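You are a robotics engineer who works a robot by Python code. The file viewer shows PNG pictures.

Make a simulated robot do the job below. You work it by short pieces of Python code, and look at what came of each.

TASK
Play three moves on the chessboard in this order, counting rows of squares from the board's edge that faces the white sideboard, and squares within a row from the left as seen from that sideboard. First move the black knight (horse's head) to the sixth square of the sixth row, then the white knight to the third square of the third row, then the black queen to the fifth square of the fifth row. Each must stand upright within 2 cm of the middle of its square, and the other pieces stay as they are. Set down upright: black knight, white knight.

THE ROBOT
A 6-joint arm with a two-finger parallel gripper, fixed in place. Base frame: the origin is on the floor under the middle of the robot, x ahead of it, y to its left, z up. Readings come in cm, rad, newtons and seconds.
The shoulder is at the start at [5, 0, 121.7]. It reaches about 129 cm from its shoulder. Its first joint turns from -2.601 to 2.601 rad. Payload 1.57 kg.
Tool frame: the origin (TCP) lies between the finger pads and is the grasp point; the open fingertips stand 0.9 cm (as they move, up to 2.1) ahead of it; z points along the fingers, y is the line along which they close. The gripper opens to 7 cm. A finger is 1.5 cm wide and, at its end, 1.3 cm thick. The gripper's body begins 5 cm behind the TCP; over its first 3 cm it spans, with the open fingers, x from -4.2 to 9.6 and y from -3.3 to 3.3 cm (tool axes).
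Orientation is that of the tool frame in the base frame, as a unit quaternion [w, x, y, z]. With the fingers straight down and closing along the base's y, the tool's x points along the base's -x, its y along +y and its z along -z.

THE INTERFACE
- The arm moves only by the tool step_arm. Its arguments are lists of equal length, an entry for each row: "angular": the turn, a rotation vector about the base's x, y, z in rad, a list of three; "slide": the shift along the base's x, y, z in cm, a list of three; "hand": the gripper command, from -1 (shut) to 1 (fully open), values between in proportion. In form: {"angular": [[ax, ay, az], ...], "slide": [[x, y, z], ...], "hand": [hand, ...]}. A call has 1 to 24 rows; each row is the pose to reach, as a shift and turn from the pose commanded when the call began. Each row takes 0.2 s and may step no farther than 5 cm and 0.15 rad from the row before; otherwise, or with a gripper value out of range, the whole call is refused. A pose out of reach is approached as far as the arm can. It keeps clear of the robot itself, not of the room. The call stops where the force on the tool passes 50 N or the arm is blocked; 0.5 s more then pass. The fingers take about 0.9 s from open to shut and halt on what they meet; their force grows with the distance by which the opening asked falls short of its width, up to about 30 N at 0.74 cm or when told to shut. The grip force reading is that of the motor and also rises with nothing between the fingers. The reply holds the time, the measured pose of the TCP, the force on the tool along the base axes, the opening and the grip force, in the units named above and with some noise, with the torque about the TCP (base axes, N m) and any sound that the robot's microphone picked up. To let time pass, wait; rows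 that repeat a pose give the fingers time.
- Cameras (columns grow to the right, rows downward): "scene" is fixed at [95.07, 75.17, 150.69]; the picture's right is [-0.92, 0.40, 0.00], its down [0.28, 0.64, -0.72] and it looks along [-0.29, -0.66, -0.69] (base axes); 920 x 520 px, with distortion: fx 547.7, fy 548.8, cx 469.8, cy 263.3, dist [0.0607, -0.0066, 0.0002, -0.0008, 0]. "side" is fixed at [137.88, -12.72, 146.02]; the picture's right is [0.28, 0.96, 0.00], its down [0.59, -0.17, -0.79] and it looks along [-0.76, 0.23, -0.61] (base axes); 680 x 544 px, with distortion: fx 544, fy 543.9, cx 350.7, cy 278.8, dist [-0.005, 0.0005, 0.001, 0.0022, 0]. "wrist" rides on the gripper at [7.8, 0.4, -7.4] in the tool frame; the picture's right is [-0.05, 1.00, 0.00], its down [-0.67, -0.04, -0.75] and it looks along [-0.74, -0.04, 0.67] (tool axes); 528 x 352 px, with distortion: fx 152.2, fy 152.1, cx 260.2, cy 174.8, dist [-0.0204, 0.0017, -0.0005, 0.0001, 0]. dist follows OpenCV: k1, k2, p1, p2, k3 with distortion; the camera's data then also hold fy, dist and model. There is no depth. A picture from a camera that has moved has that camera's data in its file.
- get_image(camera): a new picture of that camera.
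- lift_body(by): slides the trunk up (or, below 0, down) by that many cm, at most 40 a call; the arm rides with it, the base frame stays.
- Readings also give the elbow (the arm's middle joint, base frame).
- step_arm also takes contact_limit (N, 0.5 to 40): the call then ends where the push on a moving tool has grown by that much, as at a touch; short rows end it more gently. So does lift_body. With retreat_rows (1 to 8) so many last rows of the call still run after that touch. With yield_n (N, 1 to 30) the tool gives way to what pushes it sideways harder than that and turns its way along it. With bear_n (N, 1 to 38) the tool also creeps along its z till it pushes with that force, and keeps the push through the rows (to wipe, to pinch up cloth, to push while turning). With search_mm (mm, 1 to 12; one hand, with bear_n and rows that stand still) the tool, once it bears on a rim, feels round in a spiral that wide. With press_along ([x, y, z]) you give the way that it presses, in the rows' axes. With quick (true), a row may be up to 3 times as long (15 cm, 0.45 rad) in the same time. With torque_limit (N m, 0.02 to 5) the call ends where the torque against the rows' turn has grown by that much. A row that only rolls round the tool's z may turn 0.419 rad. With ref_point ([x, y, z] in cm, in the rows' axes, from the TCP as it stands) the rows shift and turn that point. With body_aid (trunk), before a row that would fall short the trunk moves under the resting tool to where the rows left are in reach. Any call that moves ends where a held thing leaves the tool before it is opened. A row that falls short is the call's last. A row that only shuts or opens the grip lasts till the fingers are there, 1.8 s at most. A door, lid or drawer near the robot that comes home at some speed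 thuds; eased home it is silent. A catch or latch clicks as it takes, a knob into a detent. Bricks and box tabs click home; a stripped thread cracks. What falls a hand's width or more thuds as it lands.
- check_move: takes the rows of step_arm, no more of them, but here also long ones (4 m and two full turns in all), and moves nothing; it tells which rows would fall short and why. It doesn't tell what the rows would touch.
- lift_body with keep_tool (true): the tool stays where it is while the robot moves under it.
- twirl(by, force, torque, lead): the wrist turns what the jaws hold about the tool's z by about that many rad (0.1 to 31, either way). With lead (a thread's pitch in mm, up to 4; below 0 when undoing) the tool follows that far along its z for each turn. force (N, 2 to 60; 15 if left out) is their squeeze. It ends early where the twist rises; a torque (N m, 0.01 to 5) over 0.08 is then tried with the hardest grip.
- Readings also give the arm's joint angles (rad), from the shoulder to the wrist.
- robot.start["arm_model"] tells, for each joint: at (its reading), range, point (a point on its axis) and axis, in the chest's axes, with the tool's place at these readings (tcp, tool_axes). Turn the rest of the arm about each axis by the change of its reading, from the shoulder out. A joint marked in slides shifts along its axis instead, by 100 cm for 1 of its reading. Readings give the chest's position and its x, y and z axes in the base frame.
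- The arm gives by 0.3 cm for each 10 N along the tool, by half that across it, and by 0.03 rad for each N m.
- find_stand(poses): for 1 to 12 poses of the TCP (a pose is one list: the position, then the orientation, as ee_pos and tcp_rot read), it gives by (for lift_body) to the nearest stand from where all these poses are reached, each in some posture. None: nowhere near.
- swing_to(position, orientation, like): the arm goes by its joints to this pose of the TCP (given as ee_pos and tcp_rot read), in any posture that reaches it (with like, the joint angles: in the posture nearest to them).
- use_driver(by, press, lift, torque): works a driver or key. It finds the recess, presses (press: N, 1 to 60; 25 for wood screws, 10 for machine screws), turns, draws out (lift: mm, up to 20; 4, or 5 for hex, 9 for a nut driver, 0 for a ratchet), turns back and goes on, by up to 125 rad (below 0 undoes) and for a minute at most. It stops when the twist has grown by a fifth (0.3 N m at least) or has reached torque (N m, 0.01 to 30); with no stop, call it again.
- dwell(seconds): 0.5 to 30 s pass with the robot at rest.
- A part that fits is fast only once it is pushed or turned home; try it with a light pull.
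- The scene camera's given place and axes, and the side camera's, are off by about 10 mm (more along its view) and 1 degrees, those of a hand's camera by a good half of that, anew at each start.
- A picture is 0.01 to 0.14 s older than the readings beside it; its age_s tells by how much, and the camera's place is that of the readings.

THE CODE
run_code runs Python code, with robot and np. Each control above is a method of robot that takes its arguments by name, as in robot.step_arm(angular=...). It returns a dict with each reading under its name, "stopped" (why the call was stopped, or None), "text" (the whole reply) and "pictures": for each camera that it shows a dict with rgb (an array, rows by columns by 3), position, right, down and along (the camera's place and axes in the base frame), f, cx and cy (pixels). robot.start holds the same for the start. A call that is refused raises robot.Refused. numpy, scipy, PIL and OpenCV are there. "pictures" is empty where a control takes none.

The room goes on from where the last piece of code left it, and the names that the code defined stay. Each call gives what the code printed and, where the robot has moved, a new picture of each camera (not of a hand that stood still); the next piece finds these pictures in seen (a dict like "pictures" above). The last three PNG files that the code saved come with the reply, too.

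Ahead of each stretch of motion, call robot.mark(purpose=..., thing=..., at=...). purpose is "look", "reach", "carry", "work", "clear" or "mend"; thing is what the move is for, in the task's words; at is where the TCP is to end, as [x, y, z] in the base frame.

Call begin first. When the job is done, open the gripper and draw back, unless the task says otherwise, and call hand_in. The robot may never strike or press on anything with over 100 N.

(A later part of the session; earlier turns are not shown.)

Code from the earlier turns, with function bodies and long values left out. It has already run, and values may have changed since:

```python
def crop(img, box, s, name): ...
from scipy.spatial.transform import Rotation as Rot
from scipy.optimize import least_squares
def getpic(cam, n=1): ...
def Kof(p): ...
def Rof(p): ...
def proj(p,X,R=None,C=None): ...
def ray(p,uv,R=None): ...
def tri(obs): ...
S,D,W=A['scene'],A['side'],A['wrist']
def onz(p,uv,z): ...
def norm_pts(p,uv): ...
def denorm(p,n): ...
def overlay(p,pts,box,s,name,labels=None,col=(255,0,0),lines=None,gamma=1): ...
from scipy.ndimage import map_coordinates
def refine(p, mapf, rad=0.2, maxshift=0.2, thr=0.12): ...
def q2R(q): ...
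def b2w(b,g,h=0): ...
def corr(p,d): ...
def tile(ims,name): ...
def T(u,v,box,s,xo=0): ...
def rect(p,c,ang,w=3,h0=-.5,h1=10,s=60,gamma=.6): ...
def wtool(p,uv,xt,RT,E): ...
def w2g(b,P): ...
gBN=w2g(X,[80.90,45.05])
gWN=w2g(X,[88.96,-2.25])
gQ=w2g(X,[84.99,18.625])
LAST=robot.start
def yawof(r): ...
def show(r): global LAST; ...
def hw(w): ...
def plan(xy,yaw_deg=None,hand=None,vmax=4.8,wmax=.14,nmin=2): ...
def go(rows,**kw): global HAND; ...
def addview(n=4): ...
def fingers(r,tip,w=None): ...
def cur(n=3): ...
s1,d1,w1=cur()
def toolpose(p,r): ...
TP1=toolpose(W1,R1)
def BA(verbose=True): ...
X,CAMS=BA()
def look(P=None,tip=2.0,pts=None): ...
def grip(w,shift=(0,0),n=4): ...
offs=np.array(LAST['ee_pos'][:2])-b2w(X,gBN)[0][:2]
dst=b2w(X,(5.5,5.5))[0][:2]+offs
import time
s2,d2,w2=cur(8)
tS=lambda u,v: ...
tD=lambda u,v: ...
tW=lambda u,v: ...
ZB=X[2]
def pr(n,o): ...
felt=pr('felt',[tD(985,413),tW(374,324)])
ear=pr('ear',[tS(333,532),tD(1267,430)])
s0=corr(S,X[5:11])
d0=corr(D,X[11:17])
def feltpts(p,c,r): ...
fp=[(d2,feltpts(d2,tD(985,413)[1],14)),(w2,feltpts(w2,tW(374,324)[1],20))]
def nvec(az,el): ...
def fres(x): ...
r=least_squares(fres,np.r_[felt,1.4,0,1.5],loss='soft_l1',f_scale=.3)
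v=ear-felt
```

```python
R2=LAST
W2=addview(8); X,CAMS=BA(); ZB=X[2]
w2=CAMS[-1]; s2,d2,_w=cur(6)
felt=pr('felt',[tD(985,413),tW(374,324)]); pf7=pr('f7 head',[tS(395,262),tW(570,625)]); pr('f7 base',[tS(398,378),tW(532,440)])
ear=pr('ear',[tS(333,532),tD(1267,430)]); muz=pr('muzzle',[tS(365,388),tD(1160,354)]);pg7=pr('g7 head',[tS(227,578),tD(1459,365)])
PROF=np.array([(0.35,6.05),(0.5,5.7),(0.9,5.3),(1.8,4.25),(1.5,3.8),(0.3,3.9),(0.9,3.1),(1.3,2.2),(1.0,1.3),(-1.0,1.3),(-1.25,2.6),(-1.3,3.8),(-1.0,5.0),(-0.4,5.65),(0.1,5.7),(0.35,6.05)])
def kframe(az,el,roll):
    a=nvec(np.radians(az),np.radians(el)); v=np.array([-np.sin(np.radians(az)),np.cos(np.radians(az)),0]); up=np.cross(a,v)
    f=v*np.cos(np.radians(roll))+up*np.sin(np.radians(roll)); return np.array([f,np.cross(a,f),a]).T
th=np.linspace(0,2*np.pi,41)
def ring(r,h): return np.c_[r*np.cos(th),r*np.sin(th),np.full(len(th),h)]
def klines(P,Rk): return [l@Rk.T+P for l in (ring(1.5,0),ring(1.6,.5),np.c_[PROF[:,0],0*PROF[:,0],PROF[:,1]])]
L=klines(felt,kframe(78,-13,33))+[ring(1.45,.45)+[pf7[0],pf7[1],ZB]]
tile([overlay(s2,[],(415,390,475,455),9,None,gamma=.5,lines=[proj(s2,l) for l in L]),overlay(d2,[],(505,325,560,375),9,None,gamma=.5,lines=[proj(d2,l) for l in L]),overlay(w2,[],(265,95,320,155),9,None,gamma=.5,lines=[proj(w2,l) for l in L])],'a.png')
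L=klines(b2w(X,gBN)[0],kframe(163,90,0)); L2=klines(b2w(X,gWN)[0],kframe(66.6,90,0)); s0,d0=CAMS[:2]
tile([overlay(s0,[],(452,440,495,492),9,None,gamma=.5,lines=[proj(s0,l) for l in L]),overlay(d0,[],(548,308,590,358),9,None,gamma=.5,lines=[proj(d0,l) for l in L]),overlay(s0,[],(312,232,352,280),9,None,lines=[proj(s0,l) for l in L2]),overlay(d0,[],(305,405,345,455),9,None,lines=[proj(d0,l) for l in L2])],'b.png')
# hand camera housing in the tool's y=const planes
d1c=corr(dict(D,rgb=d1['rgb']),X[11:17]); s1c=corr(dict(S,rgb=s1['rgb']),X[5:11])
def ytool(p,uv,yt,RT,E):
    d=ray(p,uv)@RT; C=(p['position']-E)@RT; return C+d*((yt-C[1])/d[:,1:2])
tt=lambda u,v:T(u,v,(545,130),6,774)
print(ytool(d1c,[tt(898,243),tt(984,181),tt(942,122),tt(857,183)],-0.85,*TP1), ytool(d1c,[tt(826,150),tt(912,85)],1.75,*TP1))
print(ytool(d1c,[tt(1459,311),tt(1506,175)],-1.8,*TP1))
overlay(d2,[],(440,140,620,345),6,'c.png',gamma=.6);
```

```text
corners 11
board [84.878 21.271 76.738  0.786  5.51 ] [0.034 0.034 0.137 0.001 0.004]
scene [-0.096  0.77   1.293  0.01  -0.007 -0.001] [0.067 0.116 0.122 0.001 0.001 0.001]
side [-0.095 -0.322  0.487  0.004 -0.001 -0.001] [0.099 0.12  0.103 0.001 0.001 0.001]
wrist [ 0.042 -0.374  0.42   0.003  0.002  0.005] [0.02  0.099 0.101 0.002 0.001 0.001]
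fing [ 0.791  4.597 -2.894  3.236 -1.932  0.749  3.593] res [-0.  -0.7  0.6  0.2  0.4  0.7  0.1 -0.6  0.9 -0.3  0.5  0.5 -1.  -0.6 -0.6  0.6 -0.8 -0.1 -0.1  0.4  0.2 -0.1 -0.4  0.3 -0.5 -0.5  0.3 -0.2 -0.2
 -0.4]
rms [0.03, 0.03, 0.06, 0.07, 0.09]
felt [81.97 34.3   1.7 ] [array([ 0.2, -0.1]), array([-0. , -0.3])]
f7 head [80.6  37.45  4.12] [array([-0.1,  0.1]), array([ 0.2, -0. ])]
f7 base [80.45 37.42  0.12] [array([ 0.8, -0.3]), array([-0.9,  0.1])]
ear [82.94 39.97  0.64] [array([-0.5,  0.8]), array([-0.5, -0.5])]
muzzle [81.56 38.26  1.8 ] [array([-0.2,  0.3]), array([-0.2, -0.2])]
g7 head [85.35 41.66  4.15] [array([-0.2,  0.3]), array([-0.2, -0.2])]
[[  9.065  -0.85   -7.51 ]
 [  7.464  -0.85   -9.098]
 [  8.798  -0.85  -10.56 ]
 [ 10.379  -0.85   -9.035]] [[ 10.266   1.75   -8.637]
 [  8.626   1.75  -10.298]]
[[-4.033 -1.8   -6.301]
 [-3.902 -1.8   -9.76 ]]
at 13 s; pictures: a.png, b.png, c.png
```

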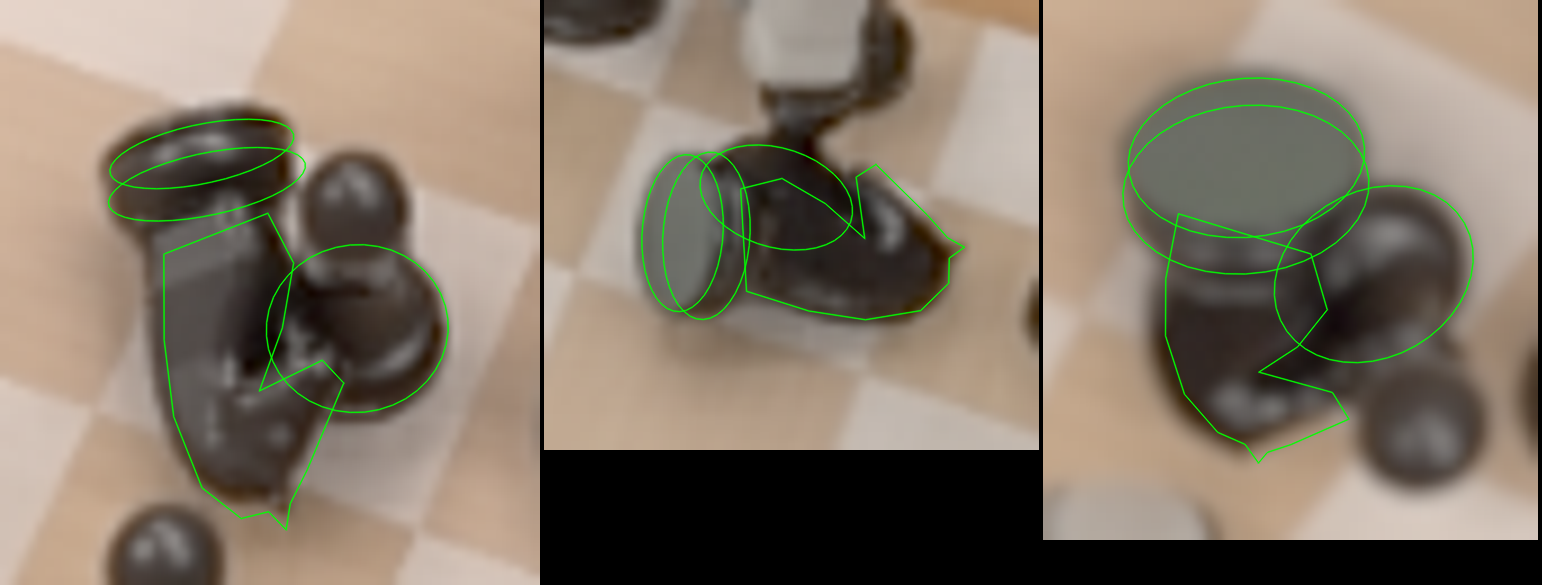

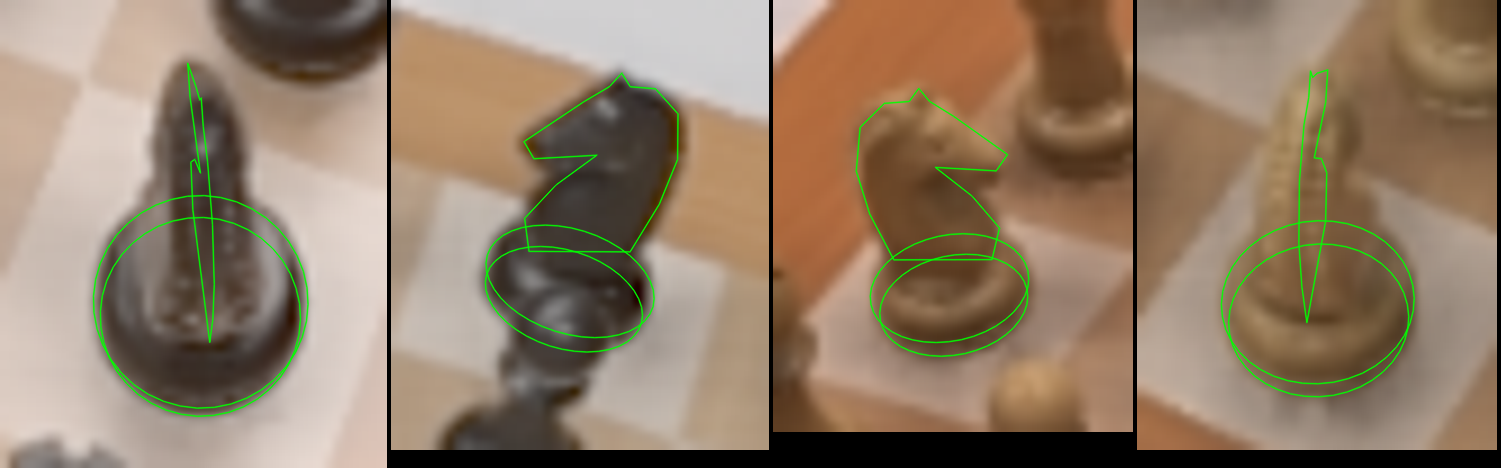

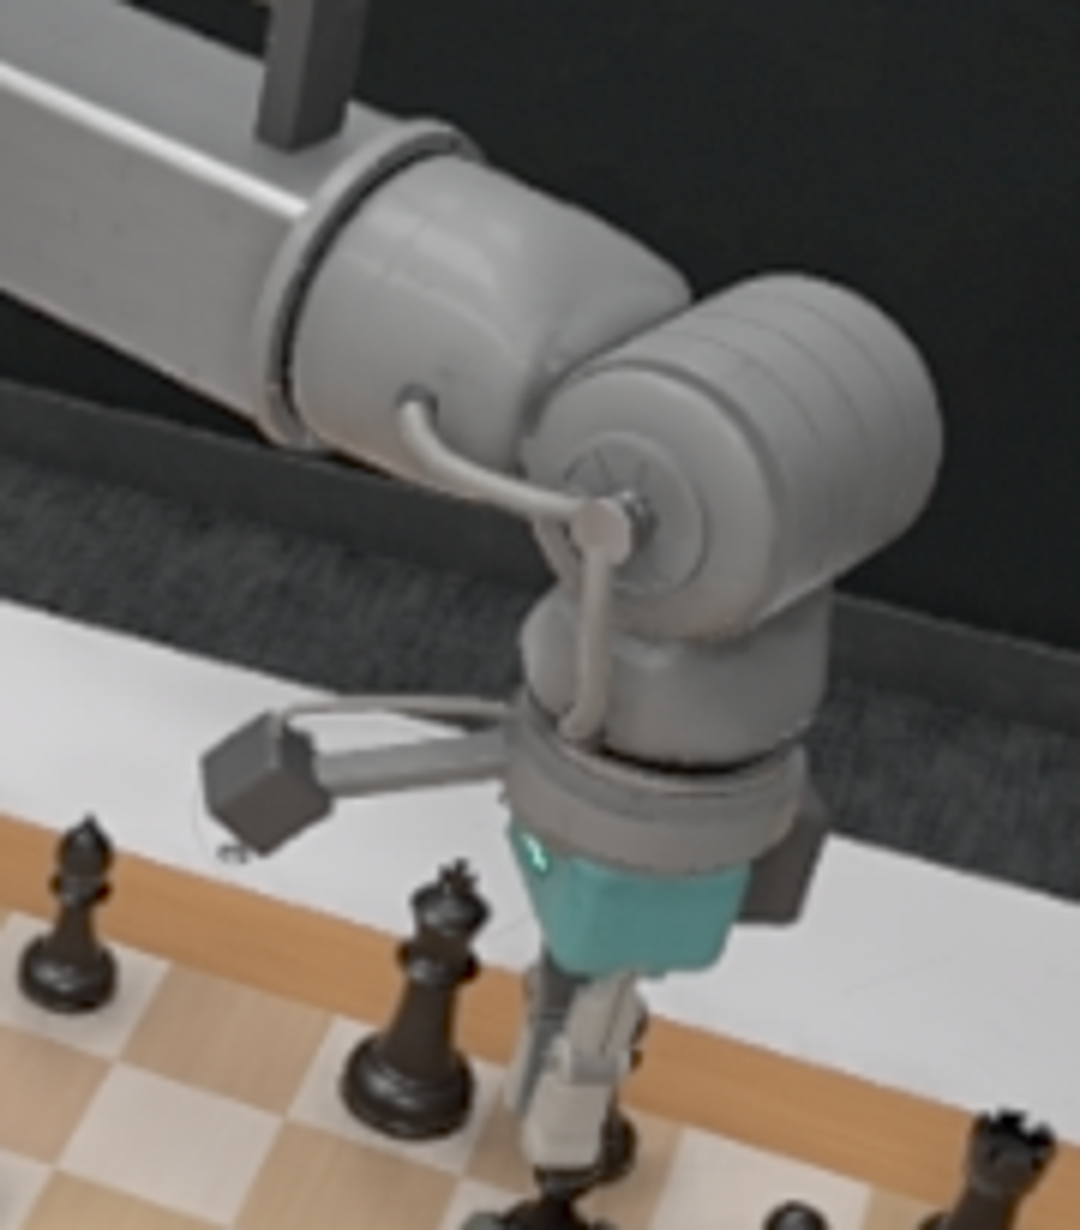

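```python
LT=18.61; SH=np.array([5.0,0.0])
Rv=lambda ax,a: Rot.from_rotvec(np.array(ax,float)*a).as_matrix()
RD=np.diag([-1.,1,-1])
def Rtool(q1,q5,q6,q7): return Rv([0,0,-1],q1)@Rv([1,0,0],q5)@Rv([0,-1,0],q6+np.pi/2)@Rv([0,0,-1],q7)@RD
def ik(R,E):
    Wc=E-R[:,2]*LT; d=Wc[:2]-SH; q1=-np.arctan2(d[1],d[0]); r=np.linalg.norm(d)
    z=Rv([0,0,-1],q1).T@R[:,2]; q6=-np.arccos(np.clip(z[0],-1,1)); q5=np.arctan2(z[1],-z[2])
    M=Rtool(q1,q5,q6,0).T@R; q7=np.arctan2(M[1,0],M[0,0])
    return np.array([q1,r,q5,q6,q7,Wc[2]])
def fk(q):
    R=Rtool(q[0],q[2],q[3],q[4]); Wc=np.r_[SH+q[1]*np.array([np.cos(q[0]),-np.sin(q[0])]),q[5]]
    return R,Wc+R[:,2]*LT
print(ik(q2R(LAST['tcp_rot']),np.array(LAST['ee_pos'])),LAST['joint angles'])
def tipz(w): return np.interp(w,[0,2,3,4.2,5.5,7],[2.1,2.1,2.03,1.86,1.5,.9])
def parts(R,E,w):
    q=ik(R,E); Wc=E-R[:,2]*LT; P=[]; t=tipz(w)
    def box(n,lo,hi,R_=R,E_=E): lo=np.array(lo,float);hi=np.array(hi,float); P.append((n,'b',R_,E_+R_@((lo+hi)/2),np.abs(hi-lo)/2))
    def cyl(n,r,z0,z1,R_=R,E_=E): P.append((n,'c',R_,E_+R_[:,2]*(z0+z1)/2,np.array([r,abs(z1-z0)/2])))
    for s in(-1,1):
        box('finger',[-.75,s*w/2,t-3.7],[.75,s*(w/2+1.35),t]); box('knuckle',[-.85,s*w/2,-5.5],[.85,s*max(3,w/2+1.85),t-3.1])
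    box('body',[-2.6,-3.3,-9],[2.6,3.3,-5]); box('rear',[-4.2,-2,-10],[-2,2,-6]); cyl('flange',4.2,-15,-8.3)
    box('cam',[-1.15,-1.35,-1.15],[1.15,1.35,1.15],R@Rv([0,1,0],np.radians(42)),E+R@[8.92,.45,-8.98]); box('strut',[3,-.6,-11.5],[8,1.2,-8.7])
    Ra=Rv([0,0,-1],q[0]); Rf=Ra@Rv([1,0,0],q[2])
    cyl('drum',4.0,-4.8,4.8,Rf@Rv([1,0,0],np.pi/2),Wc); cyl('cable',1,0,6.7,Rf@Rv([1,0,0],np.pi/2),Wc); cyl('fore',4.9,-11,-3,Ra@Rv([0,1,0],np.pi/2),Wc)
    e=(q[1]-48)/2
    box('tube1',[-14-e,-3.5,-3.5],[-10,3.5,3.5],Ra,Wc); box('tube2',[-q[1],-4.6,-4.6],[-11-e,4.6,4.6],Ra,Wc)
    return P
def sdf(pt,Pts):
    n,k,R,C,h=pt; L=(Pts-C)@R
    d=np.abs(L)-h if k=='b' else np.c_[np.hypot(L[:,0],L[:,1])-h[0],np.abs(L[:,2])-h[1]]
    return np.linalg.norm(np.maximum(d,0),axis=1)+np.minimum(d.max(1),0)
def lowz(pt):
    n,k,R,C,h=pt
    return C[2]-np.abs(R[2])@h if k=='b' else C[2]-abs(R[2,2])*h[1]-h[0]*np.sqrt(max(0,1-R[2,2]**2))
PRF=dict(p=[(1.45,.1),(1.45,.6),(1.1,1.1),(.75,1.8),(.95,3),(.9,4.2),(.5,4.9),(0,5.1)],
 r=[(1.6,.1),(1.6,.7),(1.1,2),(1,3.5),(1.25,4.8),(1.25,5.7),(0,5.7)],
 b=[(1.6,.1),(1.6,.7),(1,2),(.7,3.2),(1.05,4.2),(1,5.5),(.5,6.5),(0,7.05)],
 n=[(1.6,.1),(1.6,.7),(1.35,2),(1.35,3),(1.8,4.2),(1.2,5.2),(.4,6.1)],
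 q=[(1.9,.1),(1.9,.8),(1.1,2.2),(.8,4),(1.2,5.1),(.9,6.2),(1.15,7.3),(0,8.3)],
 k=[(2.05,.1),(2.05,.9),(1.2,2.5),(.9,4.4),(1.3,5.8),(1.25,7.8),(.6,8.9),(.3,9.6)])
POS={}
for sq,t in dict(a1='r',b1='n',c1='b',d1='q',f1='r',g1='k',a2='p',b2='p',c2='p',d2='p',f2='p',g2='p',h2='p',d4='q',e4='p',c6='p',a7='p',f7='p',g7='p',h7='p',a8='r',c8='b',e8='k',f8='b',h8='r').items():
    POS[sq]=(t,b2w(X,(ord(sq[0])-96.5,int(sq[1])-.5))[0])
POS['d4']=('q',b2w(X,gQ)[0]); POS['b1']=('n',b2w(X,gWN)[0]); POS['f7']=('p',np.r_[pf7[:2],ZB]); POS['g7']=('p',np.r_[pg7[:2],ZB])
def cloud(skip=()):
    Pts=[];N=[]
    for sq,(t,c) in POS.items():
        if sq in skip: continue
        for r,h in PRF[t]:
            p=ring(r,h)[:-1:2]+c; Pts.append(p); N+=[sq]*len(p)
    return np.vstack(Pts),np.array(N)
CL=cloud()
def clear(R,E,w):
    best=(99,);low=(99,)
    for pt in parts(R,E,w):
        d=sdf(pt,CL[0]); i=d.argmin()
        if d[i]<best[0]: best=(round(float(d[i]),2),pt[0],str(CL[1][i]))
        z=lowz(pt)-ZB
        if pt[0]!='finger' and z<low[0]: low=(round(float(z),2),pt[0])
    return best,low
def plines(P):
    L=[]
    for n,k,R,C,h in P:
        if k=='b':
            for s in(-1,1):
                L.append((np.array([[1,1,s],[1,-1,s],[-1,-1,s],[-1,1,s],[1,1,s]])*h)@R.T+C); L.append((np.array([[s,1,1],[s,1,-1],[s,-1,-1],[s,-1,1],[s,1,1]])*h)@R.T+C)
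        else:
            for s in(-1,1): L.append(ring(h[0],s*h[1])@R.T+C)
    return L
L=plines(parts(q2R(LAST['tcp_rot']),np.array(LAST['ee_pos']),.65))
overlay(d2,proj(d2,np.array([c+[0,0,PRF[t][-1][1]] for t,c in POS.values()])),(250,50,650,530),3,'a.png',gamma=.7,lines=[proj(d2,l) for l in L]);
overlay(s2,proj(s2,np.array([c+[0,0,PRF[t][-1][1]] for t,c in POS.values()])),(280,60,680,520),3,'b.png',gamma=.7,lines=[proj(s2,l) for l in L]);
```

```text
[ -0.388  86.219   0.002  -1.571  -0.883 107.35 ] [-0.389, 0.0, 0.18, 0.202, 0.002, -1.571, -0.883]
at 13 s; pictures: a.png, b.png
```

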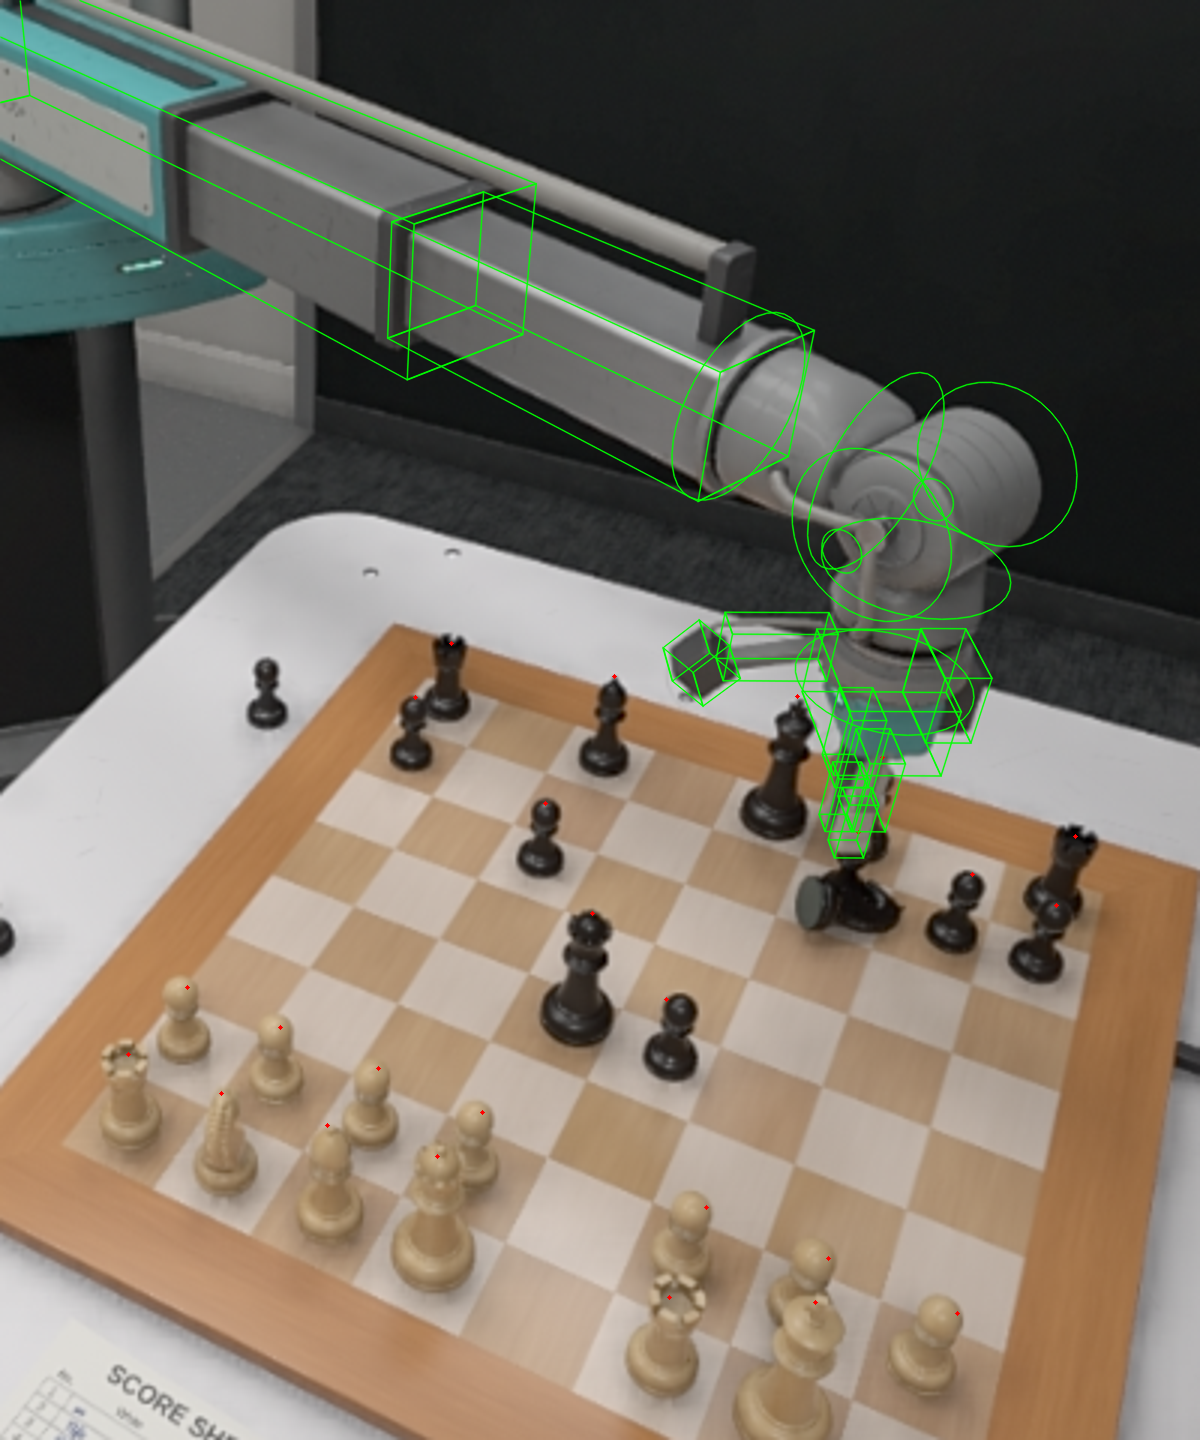

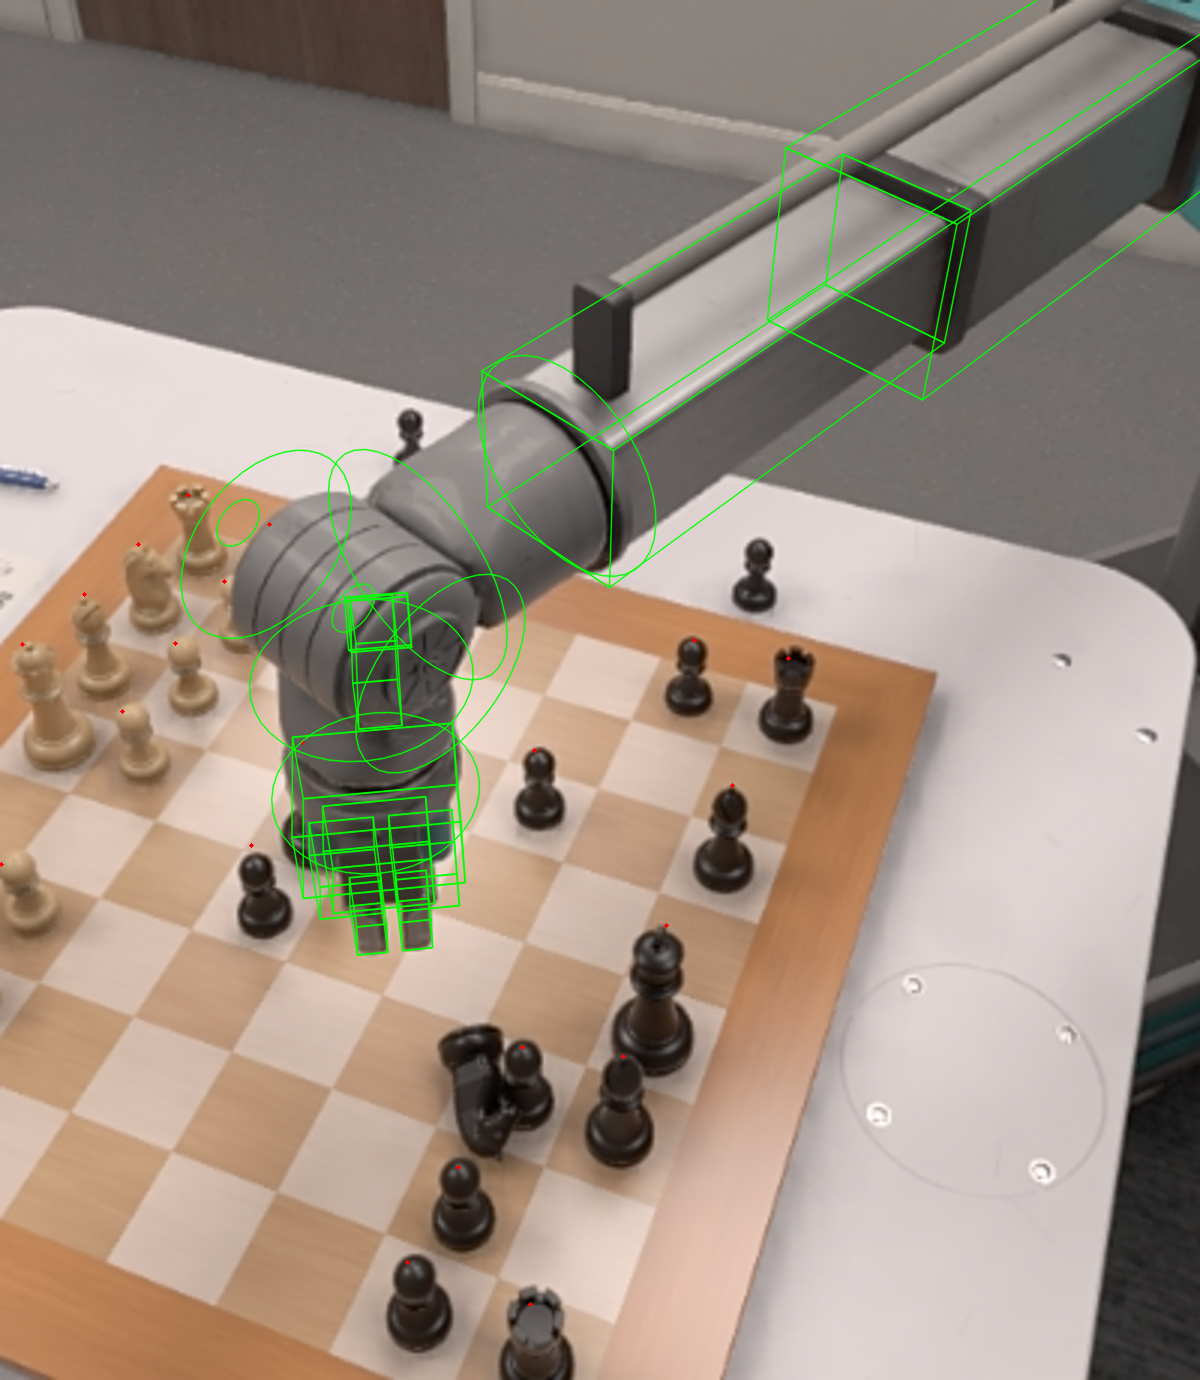

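```python
pe4=pr('e4 head',[(s0,T(766,510,(110,180),3)),(d0,T(800,439,(210,240),3))]); POS['e4']=('p',np.r_[pe4[:2],ZB])
pc6=pr('c6 head',[(s0,T(1049,402,(110,180),3)),(d0,T(665,242,(210,240),3))]); POS['c6']=('p',np.r_[pc6[:2],ZB])
pk=pr('king',[(s0,T(1171,568,(110,180),3)),(d0,T(920,131,(210,240),3))]); POS['e8']=('k',np.r_[pk[:2],ZB])
CL=cloud()
print('table edge',onz(s0,[(640,245),(668,255),(678,275),(676,300)],ZB-1.7))
print('chest',tri([(s0,(672,33)),(d0,(188,101))]),tri([(s0,(815,116)),(d0,(338,88))]),tri([(s0,(748,64)),(d0,(293,76))]))
def Rlean(psi,theta,camdown):
    p=np.radians(psi); yaw=p+(np.pi if camdown else 0)
    return Rv([-np.sin(p),np.cos(p),0],np.radians(theta))@Rv([0,0,1],yaw)@RD
def okq(q): return abs(q[2])<2.8 and abs(q[3])<1.97 and abs(q[4])<2.96 and 49<q[1]<110
F6=b2w(X,(5.5,5.5))[0]
for cd,thx in((True,46),(False,57)):
    print('place camdown',cd)
    for psi in range(60,320,5):
        R=Rlean(psi,thx,cd); E=F6+[0,0,2.3]-R[:,2]*1.45; q=ik(R,E)
        c=clear(R,E,4.4)
        if c[0][0]>.3 and abs(q[3])<2: print(psi,okq(q),q.round(2),c)
```

```text
e4 head [88.89 22.14  4.13] [array([ 0.1, -0.1]), array([0.1, 0.1])]
c6 head [72.96 21.44  4.18] [array([-0.1,  0.1]), array([-0.1, -0.1])]
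king [73.47 36.89  9.47] [array([-0.2,  0.4]), array([-0.2, -0.3])]
table edge [[31.09  14.866 75.038]
 [27.878 19.413 75.038]
 [29.652 24.563 75.038]
 [34.061 29.463 75.038]]
chest (array([ 10.408, -13.216, 102.481]), [array([-0.5,  1.2]), array([-0.4, -1.1])]) (array([  9.454,  22.218, 101.638]), [array([-0.9,  1.7]), array([-0.4, -1.2])]) (array([ 14.654,  10.447, 106.874]), [array([ 0., -0.]), array([0., 0.])])
place camdown True
105 True [-0.55 89.42 -0.78 -1.78  1.78 92.97] ((0.37, 'body', 'f7'), (1.9, 'cam'))
195 True [-0.42 72.12 -0.16 -0.78  0.22 92.97] ((0.49, 'knuckle', 'f7'), (1.9, 'cam'))
200 True [-0.4  71.99 -0.05 -0.77  0.07 92.97] ((0.73, 'knuckle', 'f7'), (1.9, 'cam'))
205 True [-0.38 72.    0.06 -0.77 -0.08 92.97] ((0.93, 'knuckle', 'f7'), (1.9, 'cam'))
210 True [-0.36 72.13  0.16 -0.78 -0.23 92.97] ((1.12, 'knuckle', 'f7'), (1.9, 'cam'))
215 True [-0.35 72.39  0.26 -0.8  -0.37 92.97] ((1.33, 'cam', 'c6'), (1.9, 'cam'))
220 True [-0.33 72.78  0.36 -0.83 -0.51 92.97] ((0.73, 'cam', 'c6'), (1.9, 'cam'))
225 True [-0.32 73.29  0.44 -0.87 -0.63 92.97] ((0.75, 'cam', 'c6'), (1.9, 'cam'))
230 True [-0.3  73.92  0.51 -0.92 -0.75 92.97] ((0.66, 'cam', 'c6'), (1.9, 'cam'))
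235 True [-0.29 74.65  0.57 -0.97 -0.85 92.97] ((1.02, 'cam', 'c6'), (1.9, 'cam'))
240 True [-0.27 75.49  0.63 -1.03 -0.95 92.97] ((1.69, 'finger', 'f7'), (1.9, 'cam'))
245 True [-0.26 76.41  0.67 -1.09 -1.04 92.97] ((1.77, 'finger', 'f7'), (1.9, 'cam'))
250 True [-0.25 77.41  0.71 -1.15 -1.13 92.97] ((1.92, 'finger', 'f7'), (1.9, 'cam'))
255 True [-0.24 78.48  0.74 -1.21 -1.2  92.97] ((1.5, 'cam', 'd4'), (1.9, 'cam'))
260 True [-0.24 79.61  0.76 -1.28 -1.28 92.97] ((0.52, 'cam', 'd4'), (1.9, 'cam'))
305 True [-0.24 90.65  0.77 -1.84 -1.84 92.97] ((0.82, 'cam', 'e4'), (1.9, 'cam'))
310 True [-0.24 91.8   0.75 -1.89 -1.9  92.97] ((1.72, 'cam', 'e4'), (1.9, 'cam'))
315 True [-0.25 92.91  0.73 -1.95 -1.96 92.97] ((2.62, 'cam', 'e4'), (1.9, 'cam'))
place camdown False
195 True [-0.42 69.76 -0.24 -0.6  -2.85 89.96] ((0.47, 'knuckle', 'f7'), (2.84, 'rear'))
200 False [-0.4  69.6  -0.08 -0.58 -3.05 89.96] ((0.73, 'knuckle', 'f7'), (2.84, 'rear'))
205 False [-0.38 69.6   0.09 -0.58  3.04 89.96] ((0.93, 'knuckle', 'f7'), (2.84, 'rear'))
210 True [-0.36 69.77  0.25 -0.6   2.85 89.96] ((1.14, 'knuckle', 'f7'), (2.84, 'rear'))
215 True [-0.34 70.08  0.39 -0.63  2.67 89.96] ((1.42, 'knuckle', 'f7'), (2.84, 'rear'))
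220 True [-0.32 70.55  0.52 -0.68  2.51 89.96] ((1.51, 'finger', 'f7'), (2.84, 'rear'))
225 True [-0.3  71.17  0.62 -0.73  2.37 89.96] ((1.5, 'finger', 'f7'), (2.84, 'rear'))
230 True [-0.28 71.92  0.71 -0.8   2.25 89.96] ((1.56, 'finger', 'f7'), (2.84, 'rear'))
235 True [-0.27 72.8   0.78 -0.87  2.15 89.96] ((1.66, 'finger', 'f7'), (2.84, 'rear'))
240 True [-0.25 73.79  0.83 -0.94  2.06 89.96] ((1.68, 'finger', 'f7'), (2.84, 'rear'))
245 True [-0.24 74.89  0.88 -1.02  1.98 89.96] ((1.52, 'flange', 'd4'), (2.84, 'rear'))
250 True [-0.23 76.08  0.91 -1.1   1.91 89.96] ((0.69, 'flange', 'd4'), (2.84, 'rear'))
at 13 s; pictures: none, as the robot has not moved
```

```python
res=[]
for psi in list(range(150,250,10))+[290,300]:
    b=[]
    for x in np.arange(82,97,2.):
        for y in np.arange(25,36,1.):
            R=Rlean(psi,57,False); E=np.array([x,y,ZB+1.2])-R[:,2]*1.45; q=ik(R,E)
            if not okq(q): continue
            c=clear(R,E,4.6); b.append((c[0][0],x,y,c,q.round(2)))
    b.sort(key=lambda t:-t[0])
    for t in b[:2]: print(psi,t[1:])
print('first grasp')
felt0=np.array([82.02,34.22,ZB+1.7]); u=nvec(np.radians(77),0)
for th_ in (0,-10):
  for w in (4.0,4.4):
    for u0 in (.2,.35,.5):
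        R=Rlean(77,th_,False); E=np.r_[felt0[:2]+u[:2]*u0,ZB+1.6]-R[:,2]*1.2
        print(th_,w,u0,clear(R,E,w))
```

```text
150 (np.float64(96.0), np.float64(25.0), ((0.95, 'knuckle', 'e4'), (1.74, 'rear')), array([-0.41, 83.41, -0.89, -1.05, -1.95, 88.86]))
150 (np.float64(96.0), np.float64(26.0), ((0.91, 'fore', 'e8'), (1.74, 'rear')), array([-0.42, 83.82, -0.9 , -1.06, -1.94, 88.86]))
160 (np.float64(96.0), np.float64(27.0), ((1.58, 'tube1', 'c8'), (1.74, 'rear')), array([-0.41, 82.02, -0.81, -0.92, -2.09, 88.86]))
160 (np.float64(96.0), np.float64(26.0), ((1.01, 'knuckle', 'e4'), (1.74, 'rear')), array([-0.4 , 81.62, -0.81, -0.91, -2.1 , 88.86]))
170 (np.float64(96.0), np.float64(28.0), ((1.58, 'tube1', 'c8'), (1.74, 'rear')), array([-0.39, 80.6 , -0.69, -0.79, -2.28, 88.86]))
170 (np.float64(96.0), np.float64(29.0), ((1.58, 'tube1', 'c8'), (1.74, 'rear')), array([-0.41, 80.99, -0.7 , -0.79, -2.26, 88.86]))
180 (np.float64(96.0), np.float64(29.0), ((1.93, 'knuckle', 'e4'), (1.74, 'rear')), array([-0.37, 79.64, -0.51, -0.67, -2.52, 88.86]))
180 (np.float64(94.0), np.float64(29.0), ((1.81, 'knuckle', 'e4'), (1.74, 'rear')), array([-0.38, 77.78, -0.52, -0.68, -2.51, 88.86]))
190 (np.float64(96.0), np.float64(31.0), ((2.83, 'tube1', 'c8'), (1.74, 'rear')), array([-0.36, 79.55, -0.28, -0.6 , -2.81, 88.86]))
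190 (np.float64(94.0), np.float64(31.0), ((2.37, 'tube1', 'c8'), (1.74, 'rear')), array([-0.37, 77.68, -0.29, -0.6 , -2.79, 88.86]))
210 (np.float64(92.0), np.float64(35.0), ((2.85, 'fore', 'c6'), (1.74, 'rear')), array([-0.35, 77.16,  0.26, -0.6 ,  2.83, 88.86]))
210 (np.float64(90.0), np.float64(34.0), ((2.64, 'knuckle', 'f7'), (1.74, 'rear')), array([-0.35, 74.93,  0.26, -0.6 ,  2.83, 88.86]))
220 (np.float64(88.0), np.float64(32.0), ((2.4, 'fore', 'c6'), (1.74, 'rear')), array([-0.29, 73.24,  0.55, -0.69,  2.48, 88.86]))
220 (np.float64(88.0), np.float64(33.0), ((2.25, 'fore', 'c6'), (1.74, 'rear')), array([-0.31, 73.54,  0.53, -0.68,  2.49, 88.86]))
230 (np.float64(88.0), np.float64(34.0), ((2.27, 'drum', 'd4'), (1.74, 'rear')), array([-0.28, 75.21,  0.71, -0.8 ,  2.26, 88.86]))
230 (np.float64(86.0), np.float64(32.0), ((2.15, 'flange', 'c6'), (1.74, 'rear')), array([-0.27, 72.74,  0.72, -0.81,  2.24, 88.86]))
240 (np.float64(84.0), np.float64(32.0), ((1.91, 'flange', 'c6'), (1.74, 'rear')), array([-0.24, 72.71,  0.84, -0.95,  2.05, 88.86]))
240 (np.float64(84.0), np.float64(31.0), ((1.68, 'flange', 'd4'), (1.74, 'rear')), array([-0.23, 72.48,  0.84, -0.96,  2.04, 88.86]))
290 (np.float64(92.0), np.float64(31.0), ((1.16, 'knuckle', 'e4'), (1.74, 'rear')), array([-0.16, 93.99,  0.99, -1.73,  1.47, 88.86]))
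290 (np.float64(92.0), np.float64(32.0), ((1.06, 'tube1', 'd4'), (1.74, 'rear')), array([-0.17, 94.16,  0.99, -1.72,  1.47, 88.86]))
300 (np.float64(92.0), np.float64(31.0), ((0.89, 'drum', 'f2'), (1.74, 'rear')), array([-0.17, 96.82,  0.97, -1.87,  1.37, 88.86]))
300 (np.float64(92.0), np.float64(30.0), ((0.77, 'flange', 'f2'), (1.74, 'rear')), array([-0.16, 96.65,  0.96, -1.87,  1.37, 88.86]))
first grasp
0 4.0 0.2 ((0.53, 'finger', 'f7'), (4.01, 'knuckle'))
0 4.0 0.35 ((0.42, 'finger', 'f7'), (4.01, 'knuckle'))
0 4.0 0.5 ((0.34, 'finger', 'f7'), (4.01, 'knuckle'))
0 4.4 0.2 ((0.59, 'finger', 'f7'), (4.1, 'knuckle'))
0 4.4 0.35 ((0.49, 'finger', 'f7'), (4.1, 'knuckle'))
0 4.4 0.5 ((0.42, 'finger', 'f7'), (4.1, 'knuckle'))
-10 4.0 0.2 ((0.56, 'finger', 'f7'), (3.83, 'knuckle'))
-10 4.0 0.35 ((0.49, 'finger', 'f7'), (3.83, 'knuckle'))
-10 4.0 0.5 ((0.38, 'finger', 'f7'), (3.83, 'knuckle'))
-10 4.4 0.2 ((0.63, 'finger', 'f7'), (3.91, 'knuckle'))
-10 4.4 0.35 ((0.54, 'finger', 'f7'), (3.91, 'knuckle'))
-10 4.4 0.5 ((0.39, 'finger', 'f7'), (3.91, 'knuckle'))
at 13 s; pictures: none, as the robot has not moved
```

```python
g1=felt0[:2]+u[:2]*0.35
robot.mark(purpose='mend',thing='black knight',at=[float(g1[0]),float(g1[1]),float(ZB+2.75)])
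go(plan(g1,77,hw(4.2),nmin=4))
s3,d3,w3=cur(5); Rn=q2R(LAST['tcp_rot']); En=np.array(LAST['ee_pos']); En[2]=ZB+2.75
print(g1,clear(Rn,En,4.2))
L=klines(felt0,kframe(77,-13,33))+plines([p for p in parts(Rn,En,4.2) if p[0]=='finger'])
tile([overlay(d3,[],(495,300,575,385),9,None,gamma=.5,lines=[proj(d3,l) for l in L]),overlay(w3,[],(215,75,305,165),9,None,gamma=.5,lines=[proj(w3,l) for l in L])],'a.png')
```

```text
time: 14.2
ee_pos: [82.02, 34.63, 88.8]
tcp_rot: [-0.001, -0.623, 0.782, 0.001]
contact_force: [-0.2, 0.1, 0.3]
wrist_torque: [0.01, -0.04, -0.03]
gripper_width: 4.16
grip_force: 0.0
joint angles: [-0.422, 0.0, 0.171, 0.194, 0.0, -1.573, -0.922]
elbow: [72.99, 30.29, 107.18]
joints allow a turn about the tool's z of: [3.84, -2.094]
trunk travel left (down, up): [-56.6, 40.4]
chest position: [0.1, 0.1, 107.4]
chest axes: [[1.0, 0.0002, -0.0001], [-0.0002, 1.0, -0.0001], [0.0001, 0.0001, 1.0]]
yaw 77.09 z axis [-0.003  0.    -1.   ]
[82.099 34.561] ((0.38, 'finger', 'f7'), (3.98, 'knuckle'))
at 14 s; pictures: scene, wrist, side, a.png
```

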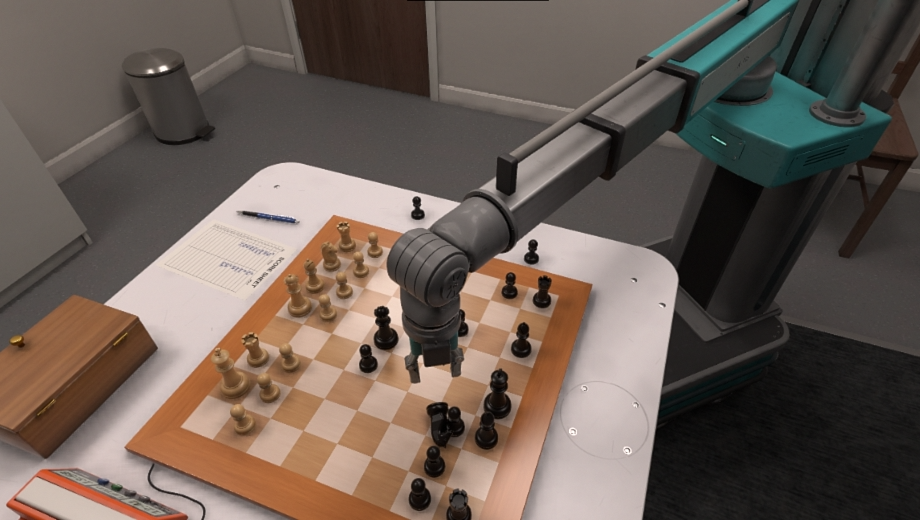

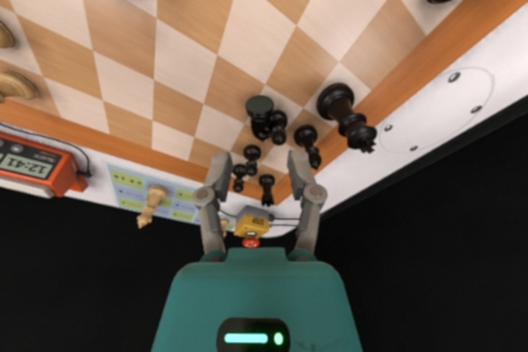

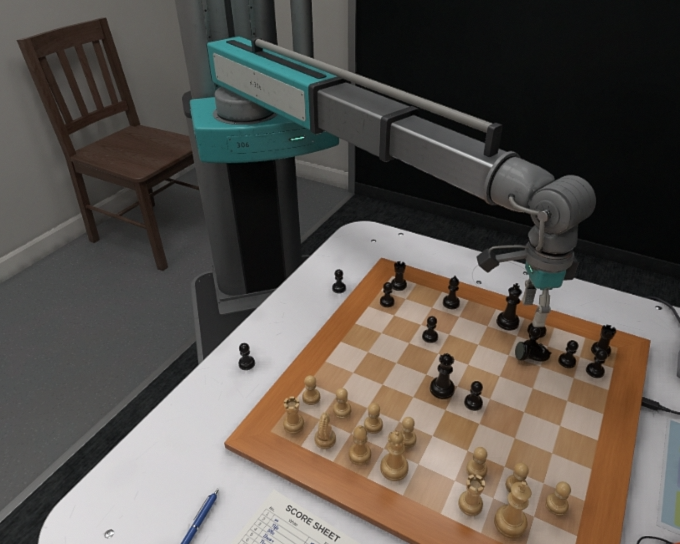

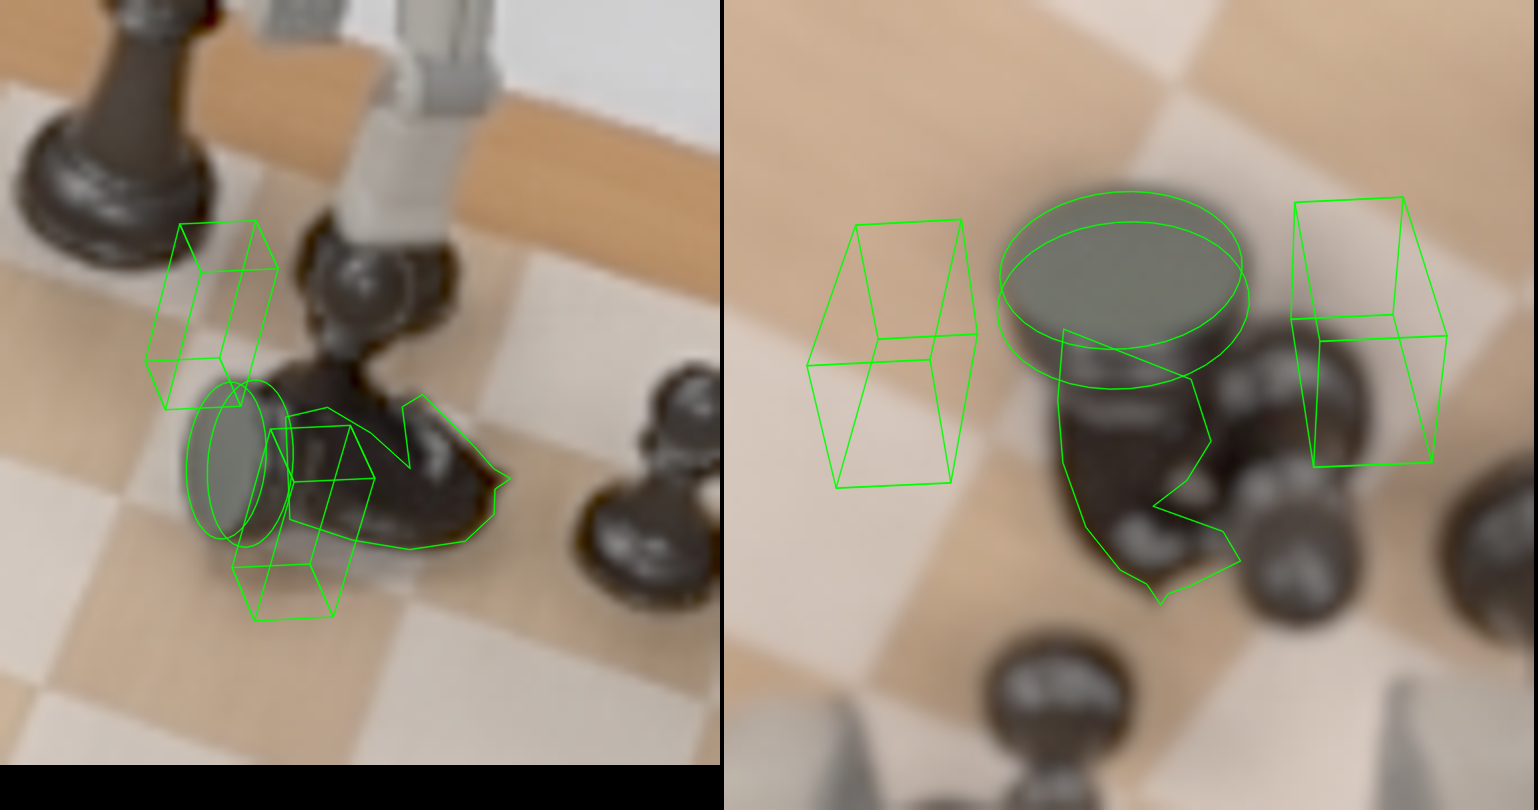

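```python
show(robot.lift_body(by=float(ZB+2.8-88.78),contact_limit=3))
_=look(tip=1.86,pts=np.array([felt0]))
```

```text
time: 20.5
ee_pos: [82.06, 34.54, 79.55]
tcp_rot: [-0.001, -0.623, 0.782, 0.001]
contact_force: [0.0, -0.2, -0.6]
wrist_torque: [0.02, -0.02, 0.0]
gripper_width: 4.16
grip_force: 0.1
joint angles: [-0.422, 0.0, 0.171, 0.194, 0.0, -1.573, -0.922]
elbow: [73.14, 30.57, 97.89]
trunk travel left (down, up): [-47.4, 49.6]
chest position: [-0.06, -0.15, 98.25]
chest axes: [[1.0, 0.0001, -0.0002], [-0.0001, 1.0, 0.0], [0.0002, 0.0, 1.0]]
yaw 77.09 z axis [-0.003  0.    -1.   ]
at 20 s; pictures: scene, wrist, side, a.png, b.png
```

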